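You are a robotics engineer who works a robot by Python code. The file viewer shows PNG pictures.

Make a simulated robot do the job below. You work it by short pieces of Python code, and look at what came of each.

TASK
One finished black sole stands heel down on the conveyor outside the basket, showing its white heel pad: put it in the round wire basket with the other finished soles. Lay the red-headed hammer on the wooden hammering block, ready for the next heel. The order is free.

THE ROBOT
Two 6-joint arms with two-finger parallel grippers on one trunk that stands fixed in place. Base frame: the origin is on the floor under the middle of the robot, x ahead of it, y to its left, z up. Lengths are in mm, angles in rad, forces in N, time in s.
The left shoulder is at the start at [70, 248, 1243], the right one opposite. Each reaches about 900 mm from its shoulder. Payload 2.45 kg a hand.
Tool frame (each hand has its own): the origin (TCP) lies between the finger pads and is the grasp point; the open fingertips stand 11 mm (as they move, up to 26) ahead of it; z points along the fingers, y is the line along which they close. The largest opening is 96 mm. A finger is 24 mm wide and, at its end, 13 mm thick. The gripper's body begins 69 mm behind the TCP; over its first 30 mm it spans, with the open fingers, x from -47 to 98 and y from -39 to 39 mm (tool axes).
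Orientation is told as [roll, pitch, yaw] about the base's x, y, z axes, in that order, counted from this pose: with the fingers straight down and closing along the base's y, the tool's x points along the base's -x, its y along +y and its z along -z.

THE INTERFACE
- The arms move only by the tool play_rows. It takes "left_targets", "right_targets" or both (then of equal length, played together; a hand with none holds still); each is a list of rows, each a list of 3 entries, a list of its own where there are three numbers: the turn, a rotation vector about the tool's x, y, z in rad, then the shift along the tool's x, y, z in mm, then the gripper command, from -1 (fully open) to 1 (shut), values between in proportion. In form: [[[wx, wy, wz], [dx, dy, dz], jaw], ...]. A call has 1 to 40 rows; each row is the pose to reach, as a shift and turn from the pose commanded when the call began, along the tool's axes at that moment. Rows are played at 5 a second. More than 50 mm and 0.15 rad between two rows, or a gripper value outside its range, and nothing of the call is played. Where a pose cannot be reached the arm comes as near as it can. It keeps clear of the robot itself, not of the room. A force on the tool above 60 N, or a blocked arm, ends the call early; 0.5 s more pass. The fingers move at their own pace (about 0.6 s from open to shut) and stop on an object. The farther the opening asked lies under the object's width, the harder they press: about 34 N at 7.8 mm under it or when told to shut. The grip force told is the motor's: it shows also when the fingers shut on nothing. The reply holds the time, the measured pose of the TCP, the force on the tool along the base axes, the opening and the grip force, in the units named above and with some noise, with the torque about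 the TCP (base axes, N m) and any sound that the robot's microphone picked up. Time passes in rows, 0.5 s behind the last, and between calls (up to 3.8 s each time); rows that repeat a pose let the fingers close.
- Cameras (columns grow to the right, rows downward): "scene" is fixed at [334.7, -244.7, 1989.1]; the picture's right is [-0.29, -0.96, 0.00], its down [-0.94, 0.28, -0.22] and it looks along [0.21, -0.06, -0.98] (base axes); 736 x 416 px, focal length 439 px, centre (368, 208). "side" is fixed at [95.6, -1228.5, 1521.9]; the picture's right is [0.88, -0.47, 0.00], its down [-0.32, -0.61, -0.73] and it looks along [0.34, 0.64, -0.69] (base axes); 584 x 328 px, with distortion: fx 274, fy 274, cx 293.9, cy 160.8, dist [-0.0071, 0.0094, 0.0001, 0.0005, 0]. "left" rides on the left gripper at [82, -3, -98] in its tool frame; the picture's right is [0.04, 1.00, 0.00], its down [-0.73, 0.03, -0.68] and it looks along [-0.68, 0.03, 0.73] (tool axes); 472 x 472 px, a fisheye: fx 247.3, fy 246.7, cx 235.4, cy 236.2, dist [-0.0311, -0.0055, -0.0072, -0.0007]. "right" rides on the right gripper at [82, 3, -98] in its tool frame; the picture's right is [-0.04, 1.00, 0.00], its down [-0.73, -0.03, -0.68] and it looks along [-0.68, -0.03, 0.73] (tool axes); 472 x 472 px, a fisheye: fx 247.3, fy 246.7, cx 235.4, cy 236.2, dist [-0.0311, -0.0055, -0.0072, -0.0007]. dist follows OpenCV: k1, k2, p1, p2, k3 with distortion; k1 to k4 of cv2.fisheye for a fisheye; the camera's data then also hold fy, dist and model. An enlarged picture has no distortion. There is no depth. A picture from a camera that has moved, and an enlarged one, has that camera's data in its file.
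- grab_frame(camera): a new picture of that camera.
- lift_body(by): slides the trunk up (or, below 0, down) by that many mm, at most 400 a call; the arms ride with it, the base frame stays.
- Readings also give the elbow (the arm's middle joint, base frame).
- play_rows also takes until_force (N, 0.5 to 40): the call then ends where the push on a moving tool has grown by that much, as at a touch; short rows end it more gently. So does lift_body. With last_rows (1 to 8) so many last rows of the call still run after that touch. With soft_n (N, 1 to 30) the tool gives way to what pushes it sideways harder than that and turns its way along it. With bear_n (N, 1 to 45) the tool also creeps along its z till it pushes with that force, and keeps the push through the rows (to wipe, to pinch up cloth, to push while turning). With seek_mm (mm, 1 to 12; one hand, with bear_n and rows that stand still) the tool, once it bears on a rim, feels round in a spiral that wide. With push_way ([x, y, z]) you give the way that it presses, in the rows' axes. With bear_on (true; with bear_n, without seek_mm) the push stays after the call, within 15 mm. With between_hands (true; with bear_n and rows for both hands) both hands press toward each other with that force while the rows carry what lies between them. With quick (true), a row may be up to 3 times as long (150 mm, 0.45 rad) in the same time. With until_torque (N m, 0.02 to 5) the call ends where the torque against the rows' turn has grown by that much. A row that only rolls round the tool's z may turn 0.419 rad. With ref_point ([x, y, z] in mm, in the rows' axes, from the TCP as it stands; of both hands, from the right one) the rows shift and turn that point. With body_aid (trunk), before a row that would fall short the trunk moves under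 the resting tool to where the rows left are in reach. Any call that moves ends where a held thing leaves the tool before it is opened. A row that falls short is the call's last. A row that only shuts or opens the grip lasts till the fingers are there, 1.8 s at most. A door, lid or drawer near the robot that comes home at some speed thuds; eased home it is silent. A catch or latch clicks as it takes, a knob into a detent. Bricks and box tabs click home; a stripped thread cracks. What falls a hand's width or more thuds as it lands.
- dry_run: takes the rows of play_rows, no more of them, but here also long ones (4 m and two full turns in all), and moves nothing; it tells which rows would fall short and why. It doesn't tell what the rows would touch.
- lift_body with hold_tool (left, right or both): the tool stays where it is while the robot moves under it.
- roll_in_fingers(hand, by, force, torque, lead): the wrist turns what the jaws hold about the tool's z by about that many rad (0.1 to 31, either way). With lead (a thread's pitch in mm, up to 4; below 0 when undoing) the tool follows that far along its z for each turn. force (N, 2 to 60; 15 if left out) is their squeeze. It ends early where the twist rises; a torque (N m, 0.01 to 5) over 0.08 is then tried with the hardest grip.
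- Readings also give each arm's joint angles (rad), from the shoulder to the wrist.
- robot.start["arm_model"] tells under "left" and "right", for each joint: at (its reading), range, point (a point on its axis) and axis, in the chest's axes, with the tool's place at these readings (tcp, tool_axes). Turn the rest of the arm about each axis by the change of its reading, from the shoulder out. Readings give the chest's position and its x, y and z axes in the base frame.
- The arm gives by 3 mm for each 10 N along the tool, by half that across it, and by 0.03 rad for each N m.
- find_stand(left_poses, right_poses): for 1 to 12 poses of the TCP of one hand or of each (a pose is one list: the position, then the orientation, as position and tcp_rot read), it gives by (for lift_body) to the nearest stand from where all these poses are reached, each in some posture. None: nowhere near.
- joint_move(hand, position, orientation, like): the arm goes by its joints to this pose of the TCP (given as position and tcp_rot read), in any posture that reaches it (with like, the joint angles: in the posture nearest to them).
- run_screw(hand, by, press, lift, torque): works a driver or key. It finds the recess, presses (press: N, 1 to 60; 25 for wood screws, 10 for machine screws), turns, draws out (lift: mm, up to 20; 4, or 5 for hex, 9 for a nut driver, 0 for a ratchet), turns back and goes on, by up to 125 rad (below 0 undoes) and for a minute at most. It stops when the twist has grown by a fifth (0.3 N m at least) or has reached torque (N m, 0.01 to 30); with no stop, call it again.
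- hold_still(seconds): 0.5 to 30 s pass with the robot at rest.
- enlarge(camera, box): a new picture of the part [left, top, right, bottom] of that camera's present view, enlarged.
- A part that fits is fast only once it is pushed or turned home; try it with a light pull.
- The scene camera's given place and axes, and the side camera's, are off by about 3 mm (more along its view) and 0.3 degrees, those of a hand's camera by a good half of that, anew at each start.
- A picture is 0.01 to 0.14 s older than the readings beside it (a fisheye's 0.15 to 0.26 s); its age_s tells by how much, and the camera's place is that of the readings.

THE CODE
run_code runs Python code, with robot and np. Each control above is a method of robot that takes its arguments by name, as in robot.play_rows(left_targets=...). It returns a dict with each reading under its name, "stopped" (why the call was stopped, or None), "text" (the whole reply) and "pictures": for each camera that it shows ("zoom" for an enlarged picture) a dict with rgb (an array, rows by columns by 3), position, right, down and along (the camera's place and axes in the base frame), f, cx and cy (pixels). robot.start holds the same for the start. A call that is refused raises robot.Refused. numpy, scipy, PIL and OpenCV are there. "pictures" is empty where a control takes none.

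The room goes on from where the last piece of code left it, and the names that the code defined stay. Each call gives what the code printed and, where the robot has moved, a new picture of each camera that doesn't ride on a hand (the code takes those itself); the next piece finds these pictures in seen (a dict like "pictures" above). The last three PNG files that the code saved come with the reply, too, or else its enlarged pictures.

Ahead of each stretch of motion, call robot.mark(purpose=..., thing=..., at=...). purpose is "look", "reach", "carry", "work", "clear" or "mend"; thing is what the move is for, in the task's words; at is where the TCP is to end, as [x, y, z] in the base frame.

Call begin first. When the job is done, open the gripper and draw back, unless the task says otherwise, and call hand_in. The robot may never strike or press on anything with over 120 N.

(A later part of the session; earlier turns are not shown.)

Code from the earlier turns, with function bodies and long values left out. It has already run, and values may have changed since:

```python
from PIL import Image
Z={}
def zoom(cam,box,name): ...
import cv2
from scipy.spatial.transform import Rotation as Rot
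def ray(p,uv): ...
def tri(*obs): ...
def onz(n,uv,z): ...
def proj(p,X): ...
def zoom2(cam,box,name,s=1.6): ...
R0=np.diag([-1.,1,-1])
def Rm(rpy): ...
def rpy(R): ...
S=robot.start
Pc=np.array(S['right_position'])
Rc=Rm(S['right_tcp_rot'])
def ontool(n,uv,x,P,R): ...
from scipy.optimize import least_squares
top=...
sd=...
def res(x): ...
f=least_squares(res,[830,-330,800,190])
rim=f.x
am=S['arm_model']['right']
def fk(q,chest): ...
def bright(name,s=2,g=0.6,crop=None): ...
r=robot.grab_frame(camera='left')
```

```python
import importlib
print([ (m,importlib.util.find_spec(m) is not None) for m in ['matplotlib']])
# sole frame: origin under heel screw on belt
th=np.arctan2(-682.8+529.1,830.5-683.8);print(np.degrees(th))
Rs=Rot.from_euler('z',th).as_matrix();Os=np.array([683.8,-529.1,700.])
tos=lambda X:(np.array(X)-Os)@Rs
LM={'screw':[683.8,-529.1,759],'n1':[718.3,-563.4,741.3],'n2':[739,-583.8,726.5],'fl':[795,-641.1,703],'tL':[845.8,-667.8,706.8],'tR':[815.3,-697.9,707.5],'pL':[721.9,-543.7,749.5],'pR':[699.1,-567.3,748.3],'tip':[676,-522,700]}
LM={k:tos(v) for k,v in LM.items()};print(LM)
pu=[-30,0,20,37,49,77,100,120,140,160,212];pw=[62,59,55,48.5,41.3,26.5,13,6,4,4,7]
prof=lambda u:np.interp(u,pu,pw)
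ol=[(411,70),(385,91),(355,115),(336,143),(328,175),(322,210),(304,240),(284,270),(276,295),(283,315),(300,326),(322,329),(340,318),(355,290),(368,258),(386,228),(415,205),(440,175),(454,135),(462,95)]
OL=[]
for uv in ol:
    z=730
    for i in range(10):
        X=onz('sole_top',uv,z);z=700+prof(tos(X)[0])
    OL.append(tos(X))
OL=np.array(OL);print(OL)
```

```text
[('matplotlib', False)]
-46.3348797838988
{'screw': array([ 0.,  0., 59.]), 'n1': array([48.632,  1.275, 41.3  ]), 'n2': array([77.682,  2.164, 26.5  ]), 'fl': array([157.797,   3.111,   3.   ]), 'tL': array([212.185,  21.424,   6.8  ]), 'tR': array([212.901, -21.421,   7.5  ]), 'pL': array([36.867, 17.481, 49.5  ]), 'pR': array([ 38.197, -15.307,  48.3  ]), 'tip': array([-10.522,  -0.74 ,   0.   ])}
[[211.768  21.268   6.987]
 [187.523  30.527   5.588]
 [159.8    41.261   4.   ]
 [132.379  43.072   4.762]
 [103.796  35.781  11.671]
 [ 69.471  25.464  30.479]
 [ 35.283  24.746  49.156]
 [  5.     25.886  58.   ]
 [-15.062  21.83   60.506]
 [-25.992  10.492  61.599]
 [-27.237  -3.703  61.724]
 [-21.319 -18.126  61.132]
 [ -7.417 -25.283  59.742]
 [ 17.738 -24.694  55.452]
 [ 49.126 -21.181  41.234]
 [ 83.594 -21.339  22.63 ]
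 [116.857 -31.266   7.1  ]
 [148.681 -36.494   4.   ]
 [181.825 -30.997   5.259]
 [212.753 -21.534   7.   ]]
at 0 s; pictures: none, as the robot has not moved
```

```python
from PIL import ImageDraw
wu=[-28,-25,-15,0,18,45,70,85,105,125,145,165,190,212];ww=[3,12,22,25.5,25,22.5,22.5,25,31,37,39.5,37,29,21.5]
hw=lambda u:np.interp(u,wu,ww)
def solepts(step=2):
    P=[]
    for u in np.arange(-28,212.1,step):
        for v in np.linspace(-hw(u),hw(u),int(2*hw(u)/step)+2):
            P+= [[u,v,prof(u)],[u,v,prof(u)-4.5]]
    for w in np.arange(0,55,step):
        r=np.interp(w,[0,20,35,48,55],[8,6,11,22,25]);c=np.interp(w,[0,30,55],[-10,-8,0])
        for a in np.arange(0,6.28,step/r):
            P.append([c+r*np.cos(a),r*np.sin(a),w])
    for u in np.arange(-17,-3,step):
        for v in np.arange(-7,7.1,step):P.append([u,v,0])
    return np.array(P)
SP=solepts()
M={'screw':[0,0,59],'n1':[48.6,0,41.3],'n2':[77.7,0,26.5],'fl':[158,2,3],'tL':[212,21.5,7],'tR':[212,-21.5,7],'tLb':[212,21.5,3],'tRb':[212,-21.5,3],'tip':[-10,0,0],'pL':[37,17,49],'pR':[37,-17,49]}
T_=lambda u,v:('b_top2',(u/2,v/2));S_=lambda u,v:('b_side2',(u/2.5,v/2.5))
obs={
'A':(1,[('tip',T_(270,90)),('tip',S_(757,25)),('tLb',T_(873,42)),('tLb',S_(1132,530)),('tRb',S_(1233,474)),('tRb',('basket_top',(406,74)))]),
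'B':(1,[('tip',T_(362,170)),('tip',S_(720,110)),('tLb',T_(951,490)),('tLb',S_(630,572)),('tRb',T_(991,404)),('tRb',S_(767,612))]),
'C':(1,[('tip',T_(420,445)),('tip',S_(452,150)),('tLb',T_(1062,703)),('tLb',S_(408,612)),('tRb',T_(1076,622)),('tRb',S_(538,660))]),
'D':(1,[('tip',T_(394,740)),('tip',S_(188,292)),('tLb',T_(1054,750)),('tRb',S_(480,680))]),
'E':(1,[('tip',T_(527,485)),('tip',S_(488,332)),('tLb',T_(1174,623)),('tRb',T_(1181,519))]),
'I':(1,[('tip',T_(360,345)),('tip',S_(580,243)),('tLb',T_(990,519)),('tLb',S_(615,610)),('tRb',T_(1007,414)),('tRb',S_(750,638))]),
'F':(0,[('screw',T_(703,180)),('screw',S_(890,420)),('n1',S_(833,519)),('n2',S_(797,595)),('pL',T_(820,218)),('pL',S_(896,493)),('tL',T_(1208,562)),('tR',T_(1130,650))]),
'G':(0,[('fl',T_(908,97)),('fl',S_(1100,606)),('tL',T_(1061,22)),('tL',S_(1243,648)),('tR',T_(1058,146)),('tR',S_(1110,703)),('screw',('basket_top',(280,110)))]),
}
poses={}
for k,(up,ob) in obs.items():
    r0=(Rot.from_euler('z',-2.0)*Rot.from_euler('x',np.pi*up))
    def res(x):
        R=(Rot.from_rotvec(x[3:])*r0).as_matrix()
        return np.concatenate([proj(n,R@M[m]+x[:3])[0]-uv for m,(n,uv) in ob])
    f=least_squares(res,[900,-270,780,0,0,0]);R=(Rot.from_rotvec(f.x[3:])*r0).as_matrix();poses[k]=(f.x[:3],R)
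    print(k,f.x[:3],R[:,0],R[:,2],np.abs(f.fun).max())
print('H',tri(T_(528,220),S_(784,344)))
inner=[T_(998,185),T_(1050,260),T_(1085,350),T_(320,350),T_(311,450),T_(335,580),T_(480,740),T_(700,803),S_(950,640),S_(925,705),S_(865,748),S_(243,530)]
f=least_squares(lambda x:[np.linalg.norm(onz(n,uv,x[2])[:2]-x[:2])-x[3] for n,uv in inner],[895,-349,705,130]);print('inner',f.x,f.fun)
mid=[T_(135,400),T_(160,240),T_(1262,330),T_(1210,140),T_(1150,55),S_(600,165),S_(1305,540),S_(1250,380),S_(200,265)]
f=least_squares(lambda x:[np.linalg.norm(onz(n,uv,x[2])[:2]-x[:2])-x[3] for n,uv in mid],[895,-349,750,190]);print('mid',f.x,f.fun)
pile=np.concatenate([SP@R.T+p for p,R in poses.values()])
def hmap(extra=None,name='hmap'):
    s=2.2;W=int(460*s);im=np.zeros((W,W,3),np.uint8)+30
    P=pile if extra is None else np.concatenate([pile,extra])
    P=P[np.argsort(P[:,2])]
    px=lambda X:(int((-120-X[1])*s),int((1125-X[0])*s))
    cm=cv2.applyColorMap(np.arange(256,dtype=np.uint8)[None],cv2.COLORMAP_JET)[0][:,::-1]
    for X in P: cv2.circle(im,px(X),3,[int(c) for c in cm[int(np.clip((X[2]-700)/140*255,0,255))]],-1)
    cv2.circle(im,px(rim),int(rim[3]*s),(255,255,255),2)
    for x in range(700,1101,50): cv2.line(im,px([x,-120]),px([x,-580]),(120,120,120),1);cv2.putText(im,str(x),px([x,-122]),0,.5,(255,255,255))
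    for y in range(-550,-120,50): cv2.line(im,px([1125,y]),px([665,y]),(120,120,120),1);cv2.putText(im,str(y),px([1115,y]),0,.5,(255,255,255))
    for x in range(725,1080,25):
        for y in range(-525,-170,25):
            m=(abs(P[:,0]-x)<2)&(abs(P[:,1]-y)<2)
            if m.any(): cv2.putText(im,str(int(P[m,2].max()-700)),px([x-2,y+5]),0,.45,(0,0,0))
    Image.fromarray(im).save(name+'.png')
hmap()
```

```text
A [ 996.22  -244.986  835.622] [ 0.108 -0.939 -0.327] [ 0.154  0.341 -0.927] 2.1847450483710418
B [ 961.743 -264.819  822.027] [-0.598 -0.781 -0.177] [-0.131  0.314 -0.94 ] 4.733885559588771
C [ 858.232 -258.561  832.244] [-0.524 -0.839 -0.146] [-0.322  0.354 -0.878] 4.618220295309072
D [ 787.913 -222.817  781.315] [-0.239 -0.97   0.046] [-0.384  0.052 -0.922] 3.916933846961342
E [ 858.787 -290.712  782.29 ] [-0.376 -0.922 -0.094] [-0.177  0.171 -0.969] 1.6224811290419154
I [ 925.843 -249.262  776.246] [-0.468 -0.883  0.02 ] [-0.204  0.086 -0.975] 2.1785704235130083
F [ 959.596 -392.298  717.365] [-0.894 -0.425  0.141] [-0.023  0.357  0.934] 2.6727233492057962
G [1033.615 -303.205  723.249] [-0.312 -0.944  0.105] [-0.138  0.155  0.978] 5.390613009196954
H (array([ 965.501, -308.96 ,  763.907]), [1.3, 1.3])
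inner [ 877.115 -345.511  755.487  134.256] [  2.373   1.119   0.833   0.91    0.123   2.222   1.059   1.478 -14.952
   1.493  10.682  -7.34 ]
mid [ 898.736 -351.792  762.012  193.31 ] [ 1.109 -0.667 -0.21   0.923 -0.173 -2.556 -3.858  4.53   0.901]
at 0 s; pictures: hmap.png
```

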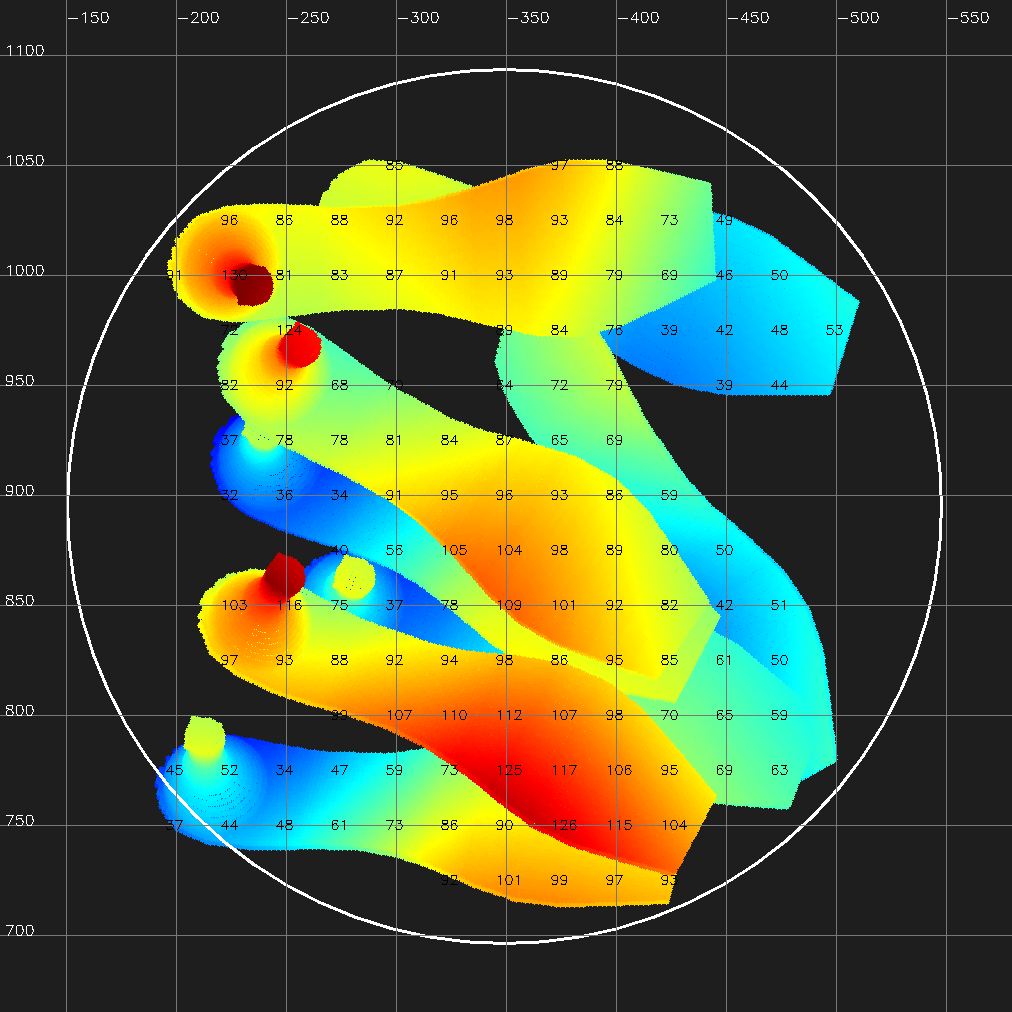

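```python
Z['scene']=S['pictures']['scene'];Z['side']=S['pictures']['side']
print('top sole heel',tri(('scene',(607,243)),('ham_side',(120,116))))
print('box2',tri(('scene',(262,198)),('side',(298,116))),tri(('scene',(193,288)),('side',(247,104))),tri(('scene',(252,331)),('side',(228,123))),tri(('scene',(319,239)),('side',(282,138))))
print('box1',tri(('scene',(165,127)),('l0',(506/2,446/2))),tri(('scene',(159,268)),('l0',(619/2,181/2))),tri(('scene',(230,170)),('l0',(394/2,331/2))))
lo=np.array([r[0] for r in am['range']]);hi=np.array([r[1] for r in am['range']]);idx=[0,1,3,4,5,6]
def ik(P,R,chest,q0):
    def res(x):
        q=np.zeros(7);q[idx]=x;p,r,_=fk(q,chest)
        return np.concatenate([p-P,300*Rot.from_matrix(r@R.T).as_rotvec()])
    f=least_squares(res,np.clip(np.array(q0)[idx],lo[idx]+1e-4,hi[idx]-1e-4),bounds=(lo[idx],hi[idx]))
    q=np.zeros(7);q[idx]=f.x;return q,np.linalg.norm(f.fun)
def allik(P,R,chest,n=40):
    out=[];rg=np.random.default_rng(0)
    for i in range(n):
        q,e=ik(P,R,chest,rg.uniform(lo,hi+1e-9))
        if e<1 and not any(np.abs(q-o).max()<.05 for o in out): out.append(q)
    return out
ez=np.array([0,0,1.])
def Rham(dirang,phi):
    h=np.array([np.cos(dirang),np.sin(dirang),0]); n=np.cross(ez,h)
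    z=-np.sin(phi)*n-np.cos(phi)*ez; x=h
    return np.stack([x,np.cross(z,x),z],1)
def Rsole(t,b):
    d=np.array([np.cos(t),np.sin(t),0]); z=np.sin(b)*d-np.cos(b)*ez; x=np.cos(b)*d+np.sin(b)*ez
    return np.stack([x,np.cross(z,x),z],1)
rad=np.radians
Rh=Rham(rad(45.2),rad(22.5));Ph=np.array([525.,-862,713])-21*Rh[:,2]
ch=np.array([5,-2,1242.6-260])
K={'ham':(Ph,Rh),'block':(np.array([350,-440,710.]),Rham(rad(30),rad(22.5))),'sole':(np.array([708,-554,750.]),Rsole(th,rad(47))),'bask':(np.array([840,-460,805.]),Rsole(rad(-3),rad(41)))}
for k,(P,R) in K.items():
    print(k,P,rpy(R))
    for q in allik(P,R,ch): print('   ',q,fk(q,ch)[2][3])
    print(robot.find_stand(right_poses=[list(map(float,P))+list(map(float,rpy(R)))])['text'])
```

```text
top sole heel (array([ 310.835, -882.787,  860.205]), [2.2, 2.2])
box2 (array([769.309,  -7.42 , 573.373]), [1.1, 1.1]) (array([546.474, 273.528, 568.494]), [1.0, 1.0]) (array([367.236, 121.705, 574.57 ]), [4.3, 4.3]) (array([ 585.92 , -153.609,  574.264]), [4.4, 4.4])
box1 (array([1256.677,  348.468,  300.045]), [1.3, 1.3]) (array([694.135, 484.447, 297.576]), [3.7, 3.7]) (array([989.28 , 128.819, 319.685]), [4.1, 4.1])
ham [ 519.298 -856.337  732.401] [ 0.393  0.    -2.353]
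    [ 1.817  0.986  0.     0.511 -0.164 -0.819  1.43 ] [ 279.093 -561.738 1005.212]
by: None
block [ 350. -440.  710.] [ 0.393  0.    -2.618]
    [2.5   1.014 0.    2.5   0.925 1.09  0.919] [ 213.618 -567.277 1124.87 ]
    [ 2.499  1.012  0.     2.5   -2.217 -1.088 -2.22 ] [ 214.13  -566.892 1125.218]
by: 0.0
sole [ 708. -554.  750.] [0.    0.82  2.333]
    [ 2.046  0.428  0.     1.354 -1.915 -0.469 -1.037] [ 388.214 -404.033 1113.812]
    [2.046 0.428 0.    1.354 1.227 0.469 2.104] [ 388.125 -404.181 1113.852]
by: -300.0
bask [ 840. -460.  805.] [0.    0.716 3.089]
    [ 1.865  0.329  0.     0.702  0.22  -0.472  2.684] [ 419.533 -369.65  1058.511]
by: None
at 0 s; pictures: scene, side
```

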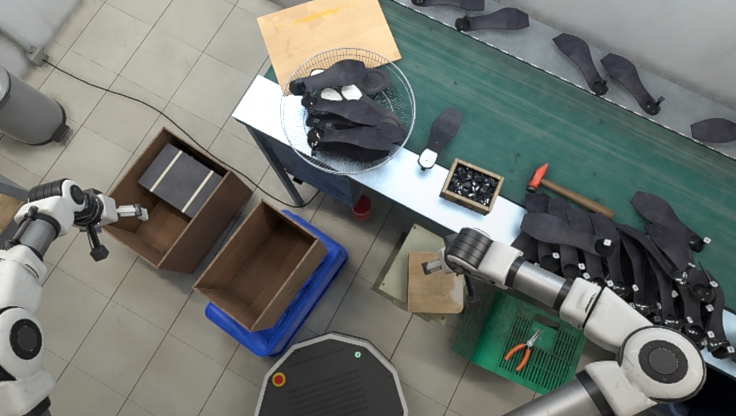

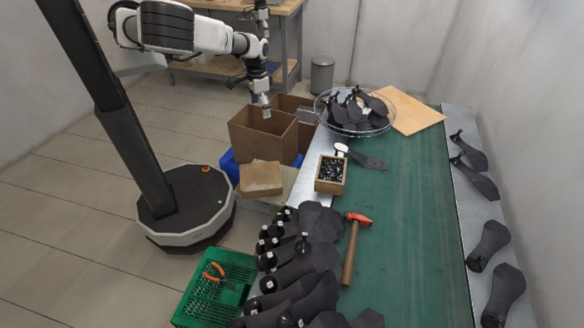

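```python
def row(P,R,jaw,P0=None,R0_=None):
    P0=Pc if P0 is None else P0;R0_=Rc if R0_ is None else R0_
    return [Rot.from_matrix(R0_.T@R).as_rotvec().tolist(),(R0_.T@(np.array(P)-P0)).tolist(),float(jaw)]
for phi in [16,20,22.5,25,28,32]:
    Rh=Rham(rad(45.2),rad(phi));Ph=np.array([525.,-862,713])-21*Rh[:,2]
    print(phi,robot.find_stand(right_poses=[list(map(float,Ph))+list(map(float,rpy(Rh)))])['text'])
    print('   ',robot.dry_run(right_targets=[row(Ph+280*ez,Rh,0)])['text'])
for b in [36,41,46,50]:
    P,R=np.array([840,-460,805.]),Rsole(rad(-3),rad(b))
    print(b,robot.find_stand(right_poses=[list(map(float,P))+list(map(float,rpy(R)))])['text'])
    print('   ',robot.dry_run(right_targets=[row([600,-500,1050],Rham(rad(80),0),0),row(P+280*ez,R,0)])['text'])
```

```text
16 by: None
    right hand would fall short: row 1 (row 1: joint 1 at its end (1 is at the shoulder); short by 398.0 mm and 2.147 rad; no clear posture reaches the last pose from here; it does with the tool turned by [-0.367, -0.367, 0.0] rad about the base axes; with body_aid the robot looks for a place from which the rows are in reach)
20 by: None
    right hand would fall short: row 1 (row 1: joint 1 at its end (1 is at the shoulder); short by 398.0 mm and 2.182 rad; another posture of the arm reaches the last pose; with body_aid the robot looks for a place from which the rows are in reach)
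22.5 by: None
    right hand would fall short: row 1 (row 1: joint 1 at its end (1 is at the shoulder); short by 403.0 mm and 2.199 rad; another posture of the arm reaches the last pose; with body_aid the robot looks for a place from which the rows are in reach)
25 by: None
    right hand would fall short: row 1 (row 1: joint 1 at its end (1 is at the shoulder); short by 404.0 mm and 2.217 rad; another posture of the arm reaches the last pose; with body_aid the robot looks for a place from which the rows are in reach)
28 by: None
    right hand would fall short: row 1 (row 1: joint 1 at its end (1 is at the shoulder); short by 405.0 mm and 2.234 rad; another posture of the arm reaches the last pose; with body_aid the robot looks for a place from which the rows are in reach)
32 by: -300.0
    right hand would fall short: row 1 (row 1: joint 1 at its end (1 is at the shoulder); short by 404.0 mm and 2.251 rad; another posture of the arm reaches the last pose; with body_aid the robot looks for a place from which the rows are in reach)
36 by: None
    right hand would fall short: row 2 (row 2: joint 6 at its end (1 is at the shoulder); short by 163.0 mm and 3.142 rad; another posture of the arm reaches the last pose; with body_aid the robot looks for a place from which the rows are in reach)
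41 by: None
    right hand would fall short: row 2 (row 2: joint 6 at its end (1 is at the shoulder); short by 159.0 mm and 3.072 rad; another posture of the arm reaches the last pose; with body_aid the robot looks for a place from which the rows are in reach)
46 by: -300.0
    right hand would fall short: row 2 (row 2: joint 6 at its end (1 is at the shoulder); short by 154.0 mm and 2.985 rad; another posture of the arm reaches the last pose; with body_aid the robot looks for a place from which the rows are in reach)
50 by: -300.0
    right hand would fall short: row 2 (row 2: joint 6 at its end (1 is at the shoulder); short by 150.0 mm and 2.862 rad; another posture of the arm reaches the last pose; with body_aid the robot looks for a place from which the rows are in reach)
at 0 s; pictures: scene, side
```

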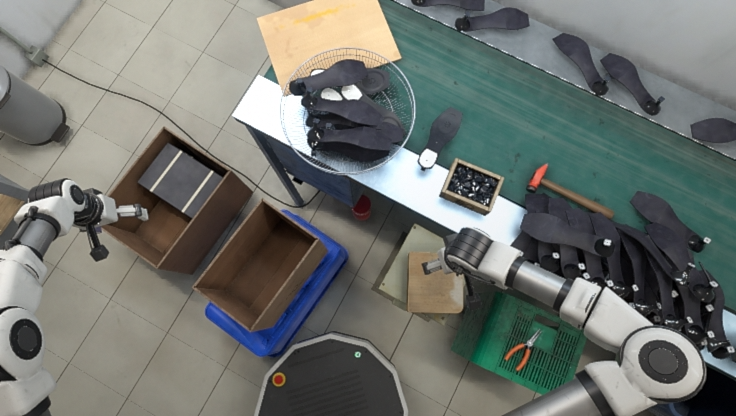

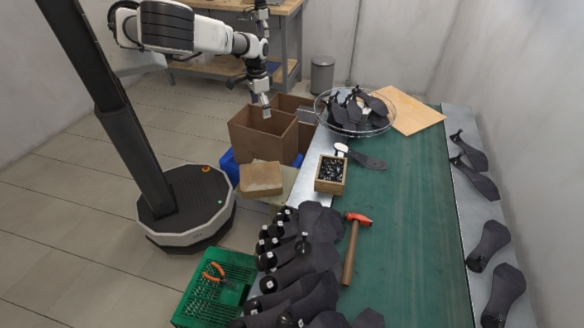

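```python
print('top sole toe',tri(('ham_top',(160,365)),('ham_r',(368,187))),tri(('ham_top',(177,308)),('ham_r',(361,231))))
print('2nd corners',tri(('ham_top2',(243,256)),('ham_r',(276,262))),tri(('ham_top2',(104,231)),('ham_r',(380,270))))
print('rail edge',onz('scene',(380,192),700),onz('scene',(440,224),700))
phi=rad(22);Rh=Rham(rad(45.2),phi);Ph=np.array([525.,-862,713])-21*Rh[:,2]
hh=Rh[:,0];nn=np.cross(ez,hh)
DOWN=270
Ppre=Ph+85*ez+15*nn
ch0=np.array(S['chest position']);q0=np.array(S['right_joint angles'])
q1,e=ik(Ppre+DOWN*ez,Rh,ch0,[1.8,.99,0,.5,-.16,-.82,1.43]);print(q1,e,Ppre+DOWN*ez)
print(ik(Ph+DOWN*ez,Rh,ch0,q1))
rows=[];prev=None
for t in np.linspace(0,1,25):
    p,r,pts=fk(q0+(q1-q0)*t,ch0)
    if prev is not None: print(round(t,2),p.round(0),r[:,2],round(np.linalg.norm(p-prev[0])),round(Rot.from_matrix(prev[1].T@r).magnitude(),3)); rows.append(row(p,r,0))
    prev=(p,r)
print(robot.dry_run(right_targets=rows)['text'])
```

```text
top sole toe (array([ 419.371, -722.734,  748.39 ]), [1.6, 1.6]) (array([ 453.638, -749.181,  746.303]), [1.6, 1.6])
2nd corners (array([ 478.115, -836.608,  743.925]), [2.1, 2.1]) (array([ 515.254, -795.691,  697.759]), [1.5, 1.5])
rail edge [ 645.465 -375.329  700.   ] [ 500.111 -518.015  700.   ]
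[ 2.238  1.036  0.     0.713 -0.607 -0.912  1.619] 7.107475686229981e-13 [ 508.774 -845.887 1087.471]
(array([ 1.833,  0.985,  0.   ,  0.496, -0.179, -0.853,  1.435]), np.float64(6.224670765997402e-13))
0.04 [ 406. -470. 1001.] [ 0.119 -0.04  -0.992] 41 0.213
0.08 [ 438. -495. 1002.] [ 0.225 -0.082 -0.971] 40 0.201
0.12 [ 468. -520. 1005.] [ 0.323 -0.124 -0.938] 39 0.19
0.17 [ 495. -545. 1012.] [ 0.414 -0.162 -0.896] 37 0.177
0.21 [ 520. -569. 1020.] [ 0.497 -0.196 -0.846] 35 0.164
0.25 [ 542. -591. 1029.] [ 0.57  -0.221 -0.791] 33 0.151
0.29 [ 561. -612. 1040.] [ 0.634 -0.238 -0.736] 30 0.137
0.33 [ 578. -630. 1050.] [ 0.689 -0.245 -0.682] 27 0.124
0.38 [ 592. -647. 1061.] [ 0.736 -0.243 -0.632] 24 0.11
0.42 [ 604. -661. 1070.] [ 0.773 -0.232 -0.591] 21 0.098
0.46 [ 613. -674. 1078.] [ 0.801 -0.213 -0.559] 18 0.087
0.5 [ 620. -685. 1085.] [ 0.821 -0.189 -0.539] 15 0.078
0.54 [ 624. -696. 1090.] [ 0.831 -0.163 -0.532] 12 0.072
0.58 [ 626. -705. 1092.] [ 0.832 -0.136 -0.538] 10 0.069
0.62 [ 625. -715. 1093.] [ 0.823 -0.111 -0.557] 10 0.071
0.67 [ 622. -725. 1092.] [ 0.805 -0.091 -0.587] 11 0.077
0.71 [ 617. -736. 1090.] [ 0.775 -0.079 -0.627] 13 0.085
0.75 [ 608. -748. 1087.] [ 0.735 -0.075 -0.674] 15 0.095
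0.79 [ 598. -762. 1084.] [ 0.683 -0.082 -0.726] 17 0.107
0.83 [ 584. -777. 1081.] [ 0.62  -0.1   -0.778] 20 0.119
0.88 [ 569. -793. 1079.] [ 0.547 -0.128 -0.828] 23 0.131
0.92 [ 551. -810. 1079.] [ 0.462 -0.166 -0.871] 25 0.144
0.96 [ 531. -828. 1082.] [ 0.368 -0.212 -0.905] 27 0.156
1.0 [ 509. -846. 1087.] [ 0.266 -0.264 -0.927] 29 0.168
right hand would fall short: row 14, 15, 16, 17, 18, 19, 20 (row 14: the arm can't take that pose from this posture; short by 9.0 mm and 0.07 rad; another posture of the arm reaches the last pose; with body_aid the robot looks for a place from which the rows are in reach)
at 0 s; pictures: scene, side
```

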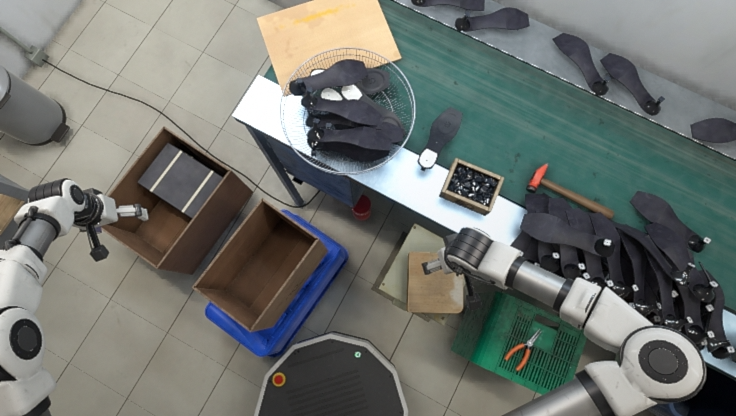

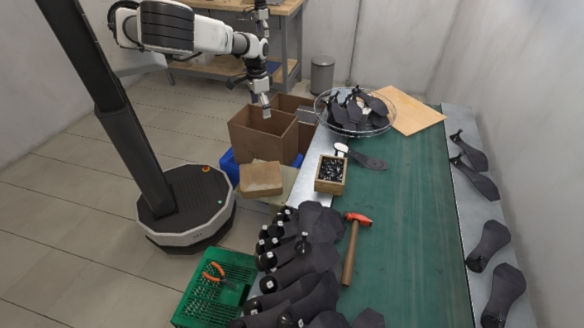

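```python
base=rows[1::2]
print(len(base),robot.dry_run(right_targets=base)['text'])
for ph in [22,21,20]:
    R_=Rham(rad(45.2),rad(ph));P_=np.array([525.,-862,713])-21*R_[:,2]
    print(ph,robot.dry_run(right_targets=base+[row(P_+(DOWN+30)*ez+10*nn,R_,0),row(P_+DOWN*ez,R_,0)])['text'])
D2=DOWN-110
way=[(Ph+DOWN*ez,Rh),(np.array([430,-660,850+D2]),Rham(rad(38),phi)),(np.array([368,-450,780+D2]),Rham(rad(26),phi)),(np.array([358,-438,710+D2]),Rham(rad(26),phi)),(np.array([350,-420,790+D2]),Rham(rad(26),phi)),(np.array([630,-480,860+D2]),Rsole(th,rad(45))),(np.array([715,-562,752+D2]),Rsole(th,rad(45))),(np.array([715,-555,880+D2]),Rsole(th,rad(38))),(np.array([830,-475,880+D2]),Rsole(rad(0),rad(36))),(np.array([845,-473,808+D2]),Rsole(rad(2),rad(41)))]
print(robot.dry_run(right_targets=base+[row(p,r,0) for p,r in way])['text'])
from scipy.spatial.transform import Slerp
q=q1;pp,rr=Ppre+DOWN*ez,Rh
for p,r in way:
    sl=Slerp([0,1],Rot.from_matrix([rr,r]))
    for t in np.linspace(0,1,9)[1:]:
        q,e=ik(pp+(p-pp)*t,sl(t).as_matrix(),ch0,q)
        if t in (.5,1): print(t,p,q,round(e,1))
    pp,rr=p,r
```

```text
12 right hand would fall short: row 7, 8, 9 (row 7: the arm can't take that pose from this posture; short by 10.0 mm and 0.07 rad; another posture of the arm reaches the last pose; with body_aid the robot looks for a place from which the rows are in reach)
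22 right hand would fall short: row 7, 8, 9, 14 (row 7: the arm can't take that pose from this posture; short by 10.0 mm and 0.07 rad; another posture of the arm reaches the last pose; with body_aid the robot looks for a place from which the rows are in reach)
21 right hand would fall short: row 7, 8, 9, 14 (row 7: the arm can't take that pose from this posture; short by 10.0 mm and 0.07 rad; another posture of the arm reaches the last pose; with body_aid the robot looks for a place from which the rows are in reach)
20 right hand would fall short: row 7, 8, 9, 14 (row 7: the arm can't take that pose from this posture; short by 10.0 mm and 0.07 rad; another posture of the arm reaches the last pose; with body_aid the robot looks for a place from which the rows are in reach)
right hand would fall short: row 7, 8, 9, 13, 14, 15, 16, 17, 18, 19, 20, 21, 22 (row 7: the arm can't take that pose from this posture; short by 10.0 mm and 0.07 rad; another posture of the arm reaches the last pose; with body_aid the robot looks for a place from which the rows are in reach)
0.5 [ 519.418 -856.457 1002.471] [ 2.06   1.017  0.     0.636 -0.425 -0.859  1.537] 0.0
1.0 [ 519.418 -856.457 1002.471] [ 1.833  0.985  0.     0.496 -0.179 -0.853  1.435] 0.0
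0.5 [ 430 -660 1010] [ 2.611  1.275  0.     1.356 -1.465 -0.822  2.358] 0.0
1.0 [ 430 -660 1010] [ 2.967  1.53   0.     1.762 -1.919 -1.278  2.763] 23.4
0.5 [ 368 -450  940] [ 2.967  1.687  0.     2.037 -2.087 -1.459  3.002] 39.3
1.0 [ 368 -450  940] [ 2.967  2.373  0.     2.434 -2.817 -2.007  3.002] 55.2
0.5 [ 358 -438  870] [ 2.967  2.416  0.     2.389 -2.819 -1.994  3.002] 30.8
1.0 [ 358 -438  870] [ 2.967  2.455  0.     2.331 -2.821 -1.964  3.002] 7.4
0.5 [ 350 -420  950] [ 2.967  2.438  0.     2.417 -2.825 -2.007  3.002] 30.2
1.0 [ 350 -420  950] [ 2.967  2.408  0.     2.479 -2.817 -2.007  3.002] 58.8
0.5 [ 630 -480 1020] [ 2.967  2.431  0.     2.247 -2.862 -1.492  3.002] 231.7
1.0 [ 630 -480 1020] [2.225 0.379 0.    1.785 0.985 0.63  2.458] 0.0
0.5 [ 715 -562  912] [2.026 0.403 0.    1.512 1.011 0.52  2.393] 0.0
1.0 [ 715 -562  912] [1.793 0.402 0.    1.153 1.224 0.376 2.182] 0.0
0.5 [ 715 -555 1040] [1.955 0.425 0.    1.22  1.552 0.388 1.802] 0.0
1.0 [ 715 -555 1040] [2.091 0.435 0.    1.231 1.907 0.454 1.409] 0.0
0.5 [ 830 -475 1040] [2.003 0.398 0.    1.04  2.625 0.323 0.425] 0.0
1.0 [ 830 -475 1040] [ 1.958  0.313  0.     0.972  2.862  0.3   -0.037] 59.6
0.5 [ 845 -473  968] [ 1.88   0.301  0.     0.949  2.862  0.202 -0.019] 64.5
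1.0 [ 845 -473  968] [1.792 0.286 0.    0.905 2.862 0.115 0.003] 69.8
at 0 s; pictures: scene, side
```

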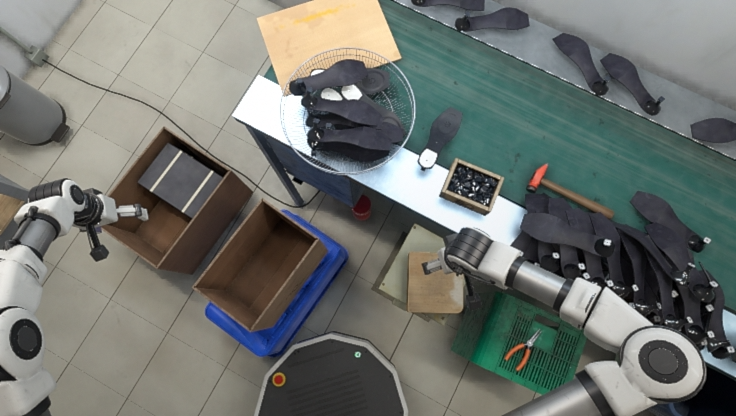

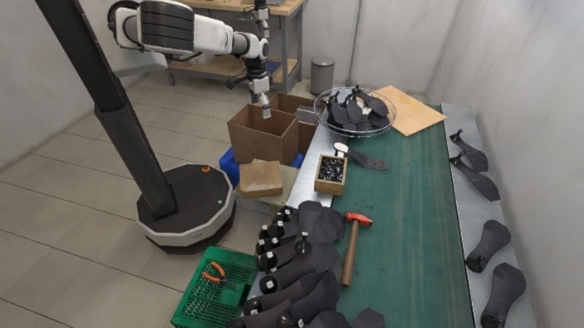

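```python
PL=np.array(S['left_position']);RL=Rm(S['left_tcp_rot']);My=np.diag([1.,-1,1])
def mrow(P,R): return row(My@P,My@R@My,0,PL,RL)
for D in [270,320]:
  for ph in [19,21,23,25,27]:
    R_=Rham(rad(45.2),rad(ph));P_=np.array([525.,-862,713])-21*R_[:,2]
    q,e=ik(P_+D*ez,R_,ch0,q1)
    print(D,ph,q[3].round(3),robot.dry_run(left_targets=[mrow(P_+(D+60)*ez+25*nn,R_),mrow(P_+D*ez,R_)])['text'][:170])
```

```text
270 19 0.182 every row is in reach
270 21 0.421 every row is in reach
270 23 0.555 every row is in reach
270 25 0.652 every row is in reach
270 27 0.73 every row is in reach
320 19 0.182 every row is in reach
320 21 0.459 every row is in reach
320 23 0.584 every row is in reach
320 25 0.678 every row is in reach
320 27 0.756 every row is in reach
at 0 s; pictures: scene, side
```

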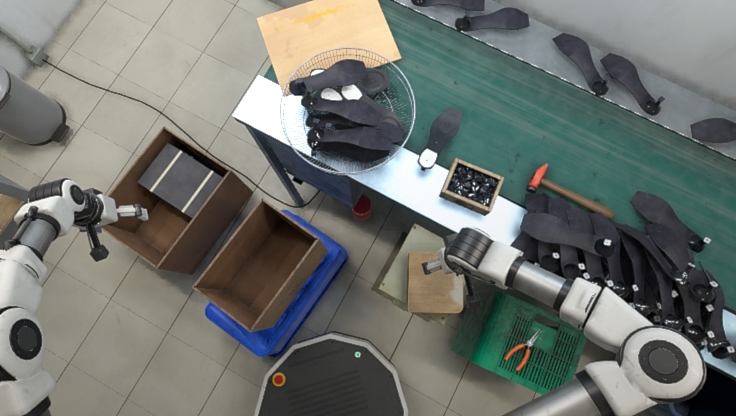

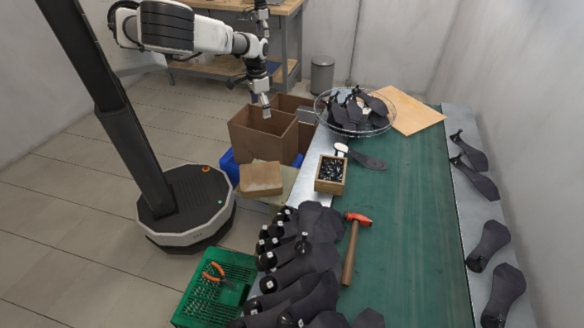

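```python
qa=[1.9,1.0,0,.55,2.7,.85,-1.6]
for D in [300,320,340,360]:
  for ph in [21,22]:
    R_=Rham(rad(45.2),rad(ph));P_=np.array([525.,-862,713])-21*R_[:,2]
    q,e=ik(P_+D*ez,R_,ch0,qa);print(D,ph,q,round(e,1),fk(q,ch0)[2][3]-D*ez)
def bez(pts,t):
    pts=[np.array(p,float) for p in pts]
    while len(pts)>1: pts=[a+(b-a)*t for a,b in zip(pts,pts[1:])]
    return pts[0]
def ease(n,a=0.2):
    t=(np.arange(n)+.5)/n;v=np.minimum(1,np.minimum(t,1-t)/a+.15);return np.cumsum(v)/v.sum()
def path(pts,Ra,Rb,n,a=0.2):
    w=Rot.from_matrix(Rb@Ra.T).as_rotvec()
    return [(bez(pts,t),Rot.from_rotvec(w*t).as_matrix()@Ra) for t in ease(n,a)]
def check(pa,q,ch,every=2):
    for i,(p,r) in enumerate(pa):
        q,e=ik(p,r,ch,q)
        if i%every==every-1 or e>1: print(i,p.round(0),q,round(e,1))
    return q
DOWN=340
Ppre=Ph+70*ez+22*nn
pa=path([Pc,[530,-560,1040],Ppre+DOWN*ez],Rc,Rh,22)
q=check(pa,q0,ch0)
print(robot.dry_run(right_targets=[row(p,r,0) for p,r in pa]+[row(Ph+DOWN*ez,Rh,0)])['text'])
zoom2('scene',[495,175,650,300],'pile_top');bright('pile_top',1.5)
zoom2('side',[245,190,355,290],'pile_side');bright('pile_side',2)
```

```text
300 21 [ 1.929  0.991  0.     0.516  2.862  0.906 -1.669] 2.6 [ 274.146 -562.69   987.914]
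300 22 [ 1.934  0.994  0.     0.526  2.861  0.886 -1.671] 0.0 [ 273.016 -563.321  988.607]
320 21 [ 1.942  0.984  0.     0.469  2.862  0.965 -1.677] 0.3 [ 275.426 -561.385  971.115]
320 22 [ 1.989  0.995  0.     0.53   2.81   0.917 -1.654] 0.0 [ 269.819 -563.612  979.482]
340 21 [ 1.981  0.982  0.     0.455  2.831  1.004 -1.67 ] 0.0 [ 274.176 -560.829  959.397]
340 22 [ 2.035  0.994  0.     0.525  2.771  0.952 -1.642] 0.0 [ 267.483 -563.286  968.799]
360 21 [ 2.013  0.977  0.     0.434  2.807  1.046 -1.667] 0.0 [ 273.647 -559.804  946.572]
360 22 [ 2.072  0.989  0.     0.509  2.744  0.992 -1.637] 0.0 [ 266.242 -562.34   956.609]
1 [ 386. -457. 1003.] [ 2.776  1.214  0.     2.176  1.645  1.054 -2.398] 0.0
3 [ 411. -479. 1011.] [ 2.784  1.209  0.     2.082  1.69   1.027 -2.294] 0.0
5 [ 437. -510. 1022.] [ 2.794  1.209  0.     1.972  1.733  1.007 -2.163] 0.0
7 [ 459. -544. 1034.] [ 2.804  1.211  0.     1.863  1.766  0.994 -2.026] 0.0
9 [ 477. -582. 1048.] [ 2.808  1.21   0.     1.749  1.797  0.985 -1.889] 0.0
11 [ 491. -624. 1063.] [ 2.801  1.201  0.     1.628  1.835  0.975 -1.757] 0.0
13 [ 501. -669. 1080.] [ 2.775  1.18   0.     1.49   1.889  0.964 -1.636] 0.0
15 [ 506. -718. 1098.] [ 2.722  1.147  0.     1.327  1.976  0.953 -1.538] 0.0
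17 [ 508. -772. 1117.] [ 2.626  1.102  0.     1.119  2.114  0.952 -1.474] 0.0
19 [ 506. -819. 1134.] [ 2.487  1.055  0.     0.882  2.297  0.98  -1.464] 0.0
21 [ 504. -841. 1142.] [ 2.389  1.03   0.     0.733  2.416  1.013 -1.48 ] 0.0
every row is in reach
pile_top (416, 736, 3) 1462.4
pile_side (327, 584, 3) 895.3
at 0 s; pictures: scene, side, pile_top.png, pile_side.png
```

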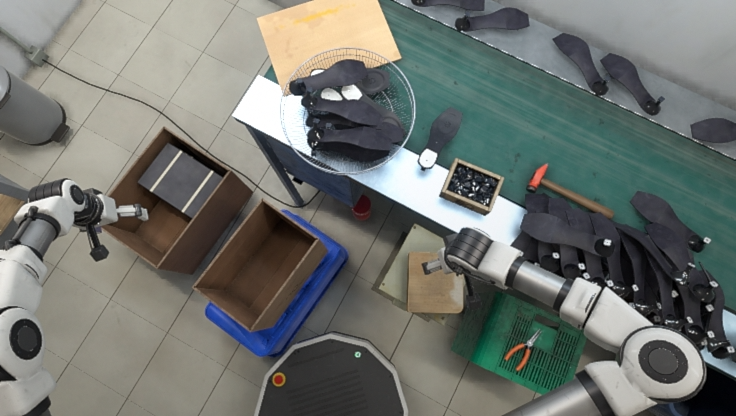

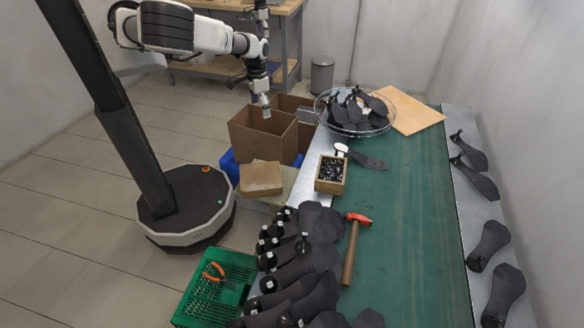

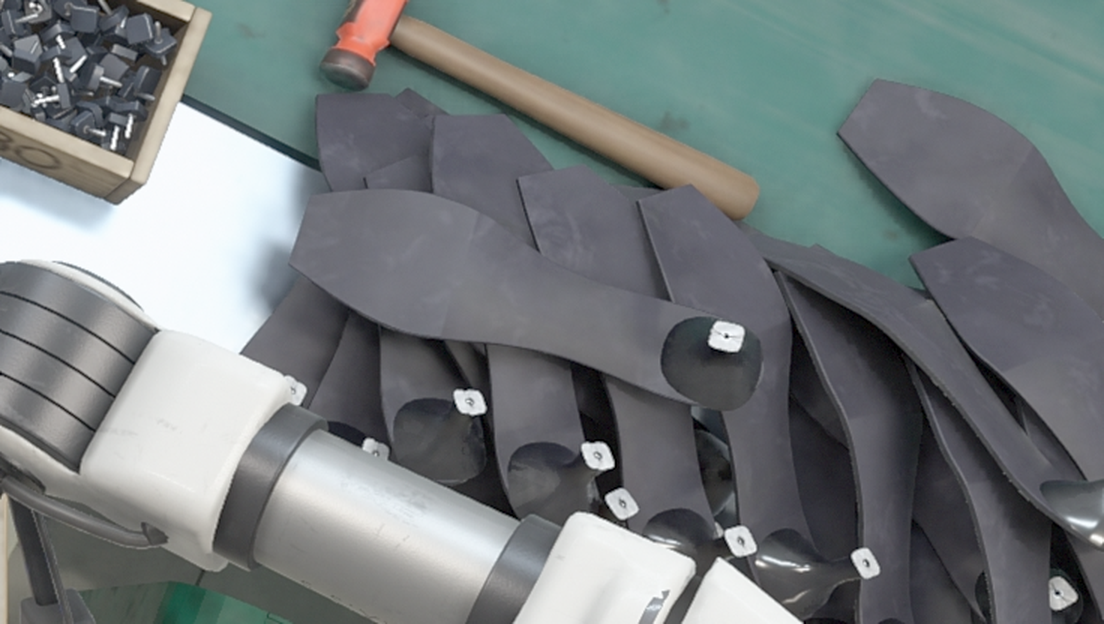

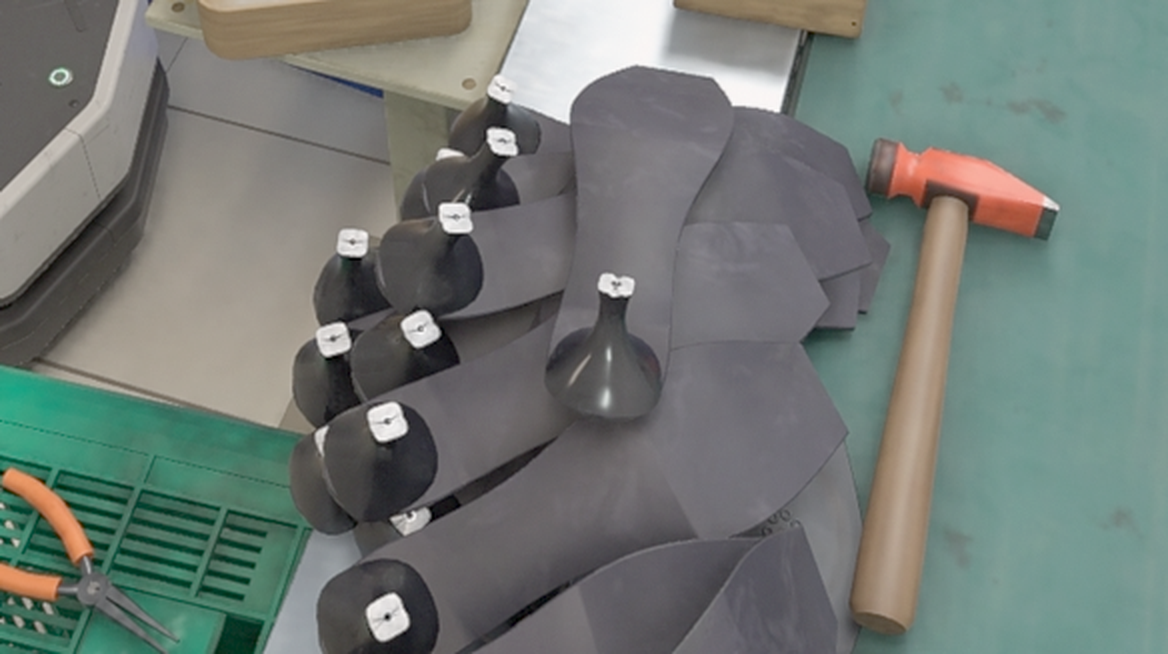

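```python
N0=np.array([537,-850,0.])
def sn(X): X=np.array(X);return np.array([-(X-N0)@hh,(X-N0)@nn,X[2]]).round(1)
for a,b in [((293,390),(502,88)),((469,402),(501,142)),((597,456),(455,217)),((621,503),(353,242)),((740,541),(421,328)),((727,336),(616,286)),((289,263),(638,65)),((311,196),(714,76)),((690,185),(846,432)),((638,202),(801,341)),((436,115),(830,180)),((506,114),(871,263)),((408,88),(890,245)),((583,165),(830,305)),((518,178),(785,224))]:
    X,e=tri(('pile_top',np.array(a)/1.5),('pile_side',np.array(b)/2));print(X,e,sn(X))
q,e=ik(Ph+DOWN*ez,Rh,ch0,qa);pts=fk(q,ch0)[2]-DOWN*ez;print(sn(pts[3]),sn(pts[5]))
UP=150;D2=DOWN-UP;Rb=Rham(rad(26),phi)
p1=path([Ph+DOWN*ez,[500,-600,880+D2],[370,-450,830+D2],[358,-438,712+D2]],Rh,Rb,8)
q=check(p1,q,ch0,1)
p2=path([p1[-1][0],[340,-405,800+D2],[560,-400,900+D2],[715,-562,752+D2]],Rb,Rsole(th,rad(45)),8)
q=check(p2,q,ch0,1)
p3=[(np.array([715,-555,870+D2]),Rsole(th,rad(42)))]
q=check(p3,q,ch0,1)
print(robot.dry_run(right_targets=[row(p,r,0) for p,r in pa[1::2]+[(Ph+DOWN*ez,Rh)]+p1+p2+p3])['text'])
qb,e=ik(np.array([835,-473,870+D2]),Rsole(rad(2),rad(41)),ch0,[1.9,.3,0,.9,.2,-.3,2.7]);print(qb,e,ik(np.array([845,-473,808+D2]),Rsole(rad(2),rad(41)),ch0,qb))
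```

```text
[ 350.413 -696.615  757.229] [1.2, 1.2] [ 22.6 240.5 757.2]
[ 316.657 -764.204  813.219] [1.1, 1.1] [ 94.4 216.8 813.2]
[ 271.99  -806.93   837.798] [1.5, 1.5] [156.2 218.4 837.8]
[ 235.885 -803.64   843.928] [9.4, 9.4] [179.3 246.3 843.9]
[ 221.825 -855.816  853.296] [11.9, 11.9] [226.2 219.5 853.3]
[ 310.999 -883.632  861.565] [1.0, 1.0] [183.1 136.7 861.6]
[ 419.609 -719.402  760.883] [2.2, 2.2] [-10.  175.3 760.9]
[ 451.972 -745.097  761.216] [1.8, 1.8] [-14.5 134.3 761.2]
[ 394.654 -948.839  771.704] [0.9, 0.9] [170.4  31.4 771.7]
[ 394.35  -908.596  787.453] [2.1, 2.1] [142.1  59.9 787.5]
[ 472.619 -829.632  761.252] [1.8, 1.8] [ 30.9  60.  761.3]
[ 464.767 -874.261  752.11 ] [0.5, 0.5] [ 68.1  34.2 752.1]
[ 502.244 -848.037  704.61 ] [1.0, 1.0] [ 23.1  26.  704.6]
[ 422.992 -893.891  774.421] [1.3, 1.3] [111.5  50.  774.4]
[ 425.523 -851.24   782.902] [0.9, 0.9] [ 79.4  78.2 782.9]
[-13.5 393.3 968.8] [ 17.   85.3 924. ]
0 [ 514. -807. 1071.] [ 2.385  1.062  0.     0.979  2.26   0.825 -1.25 ] 0.0
1 [ 494. -709. 1064.] [ 2.736  1.199  0.     1.491  1.646  0.944 -0.638] 0.0
2 [ 467. -625. 1051.] [ 2.907  1.327  0.     1.832  1.362  1.155 -0.271] 0.0
3 [ 436. -556. 1031.] [2.911 1.365 0.    2.086 1.235 1.259 0.029] 0.0
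4 [ 405. -502. 1003.] [2.746 1.231 0.    2.268 1.15  1.167 0.379] 0.0
5 [ 379. -464.  968.] [2.518 1.034 0.    2.377 1.    1.027 0.774] 0.0
6 [ 362. -442.  925.] [2.279 0.846 0.    2.402 0.803 0.929 1.166] 0.0
7 [ 358. -438.  902.] [2.174 0.773 0.    2.381 0.72  0.897 1.323] 0.0
0 [ 357. -432.  920.] [2.232 0.795 0.    2.432 0.718 0.938 1.399] 0.0
1 [ 376. -422.  957.] [2.347 0.762 0.    2.475 0.755 0.946 1.576] 0.0
2 [ 415. -420.  989.] [2.423 0.658 0.    2.426 0.816 0.867 1.755] 0.0
3 [ 472. -427. 1010.] [2.438 0.551 0.    2.294 0.882 0.759 1.907] 0.0
4 [ 539. -446. 1017.] [2.377 0.477 0.    2.09  0.943 0.66  2.029] 0.0
5 [ 611. -480. 1005.] [2.241 0.438 0.    1.816 1.004 0.568 2.126] 0.0
6 [ 683. -532.  968.] [2.017 0.42  0.    1.441 1.123 0.458 2.17 ] 0.0
7 [ 715. -562.  942.] [1.869 0.414 0.    1.204 1.263 0.393 2.115] 0.0
0 [ 715 -555 1060] [2.137 0.434 0.    1.291 1.699 0.463 1.602] 0.0
right hand would fall short: row 24, 25, 26, 27, 28, 29 (row 24: joint 6 at its end (1 is at the shoulder); short by 25.0 mm and 2.286 rad; another posture of the arm reaches the last pose; with body_aid the robot looks for a place from which the rows are in reach)
[ 1.842  0.366  0.     0.661  0.353 -0.53   2.473] 9.140445296951423e-12 (array([ 1.63 ,  0.348,  0.   ,  0.421,  0.434, -0.577,  2.464]), np.float64(1.9438450753985113e-12))
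at 0 s; pictures: scene, side
```

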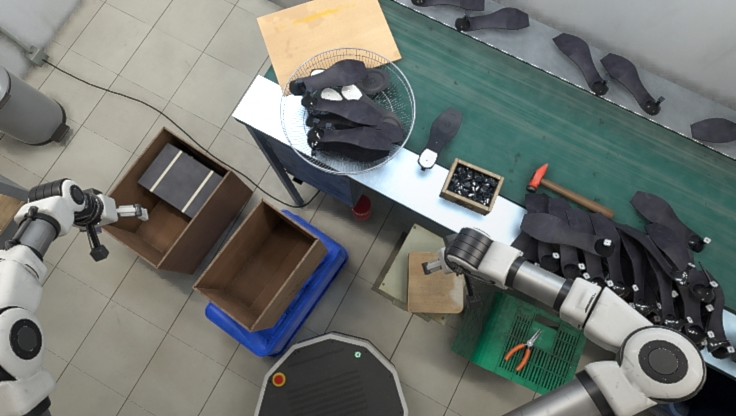

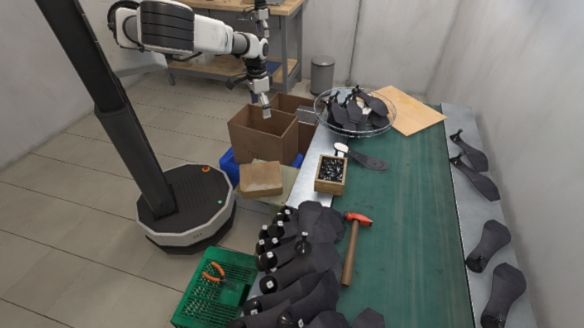

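```python
jw=lambda w:float(np.clip(1-2*w/96,-1,1))
def show(r):
    print('stopped',r['stopped'])
    print('\n'.join(l for l in r['text'].split('\n') if not l.startswith('left_') and not l.startswith('chest axes')))
def play(pa,jaws,**kw):
    global Pc,Rc,last
    if np.isscalar(jaws): jaws=[jaws]*len(pa)
    r=robot.play_rows(right_targets=[row(p,R,j) for (p,R),j in zip(pa,jaws)],**kw);last=r
    if r['stopped']: Pc=np.array(r['right_position']);Rc=Rm(r['right_tcp_rot'])
    else: Pc,Rc=np.array(pa[-1][0],float),pa[-1][1]
    show(r);print('cmd',Pc,rpy(Rc));return r
def steps(pa):
    l=[(Pc,Rc)]+list(pa)
    return max(np.linalg.norm(a[0]-b[0]) for a,b in zip(l,l[1:])),max(Rot.from_matrix(a[1].T@b[1]).magnitude() for a,b in zip(l,l[1:]))
Ppre=Ph-55*Rh[:,2]
pa=path([Pc,[520,-560,1035],Ppre+DOWN*ez],Rc,Rh,21);print(steps(pa))
t=robot.dry_run(right_targets=[row(p,r,0) for p,r in pa])['text'];print(t)
assert t.startswith('every') and steps(pa)[1]<.15
robot.mark(purpose='reach',thing='red-headed hammer',at=Ph.tolist())
play(pa,np.linspace(-1,jw(34),len(pa)+1)[1:])
assert last['stopped'] is None and np.linalg.norm(np.array(last['right_position'])-Pc)<8
last=robot.lift_body(by=-DOWN);show(last);Pc=Pc-DOWN*ez
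def hand(name,s=2):
    r=robot.grab_frame(camera='right'); Z[name]=r['pictures']['right'];bright(name,s,.8)
hand('r1')
```

```text
(np.float64(30.10121985316428), 0.1316055849446435)
every row is in reach
stopped None
t: 5.4
right_position: [502.1, -839.7, 1125.6]
right_tcp_rot: [0.382, 0.003, -2.348]
right_ft_force: [0.1, 0.5, -0.4]
right_wrist_torque: [0.02, 0.0, 0.0]
right_grip_width: 33.6
right_grasp_force: 0.0
right_joint angles: [2.454, 1.066, 0.0, 0.817, 2.328, 0.976, -1.431]
right_elbow: [209.4, -579.6, 1365.3]
right joints allow a turn about the tool's z of: [4.363, -1.571]
trunk travel left (down, up): [-728.0, 112.0]
chest position: [4.6, -3.0, 1242.7]
cmd [ 504.798 -841.939 1123.466] [ 0.384  0.    -2.353]
stopped None
t: 10.3
right_position: [500.9, -841.2, 785.0]
right_tcp_rot: [0.382, 0.001, -2.348]
right_ft_force: [0.2, 0.2, 0.3]
right_wrist_torque: [0.0, 0.0, -0.01]
right_grip_width: 33.6
right_grasp_force: 0.1
right_joint angles: [2.44, 1.061, 0.0, 0.806, 2.344, 0.976, -1.44]
right_elbow: [211.4, -574.2, 1023.0]
trunk travel left (down, up): [-388.0, 452.0]
chest position: [4.1, -3.2, 903.7]
at 10 s; pictures: scene, side, r1.png
```

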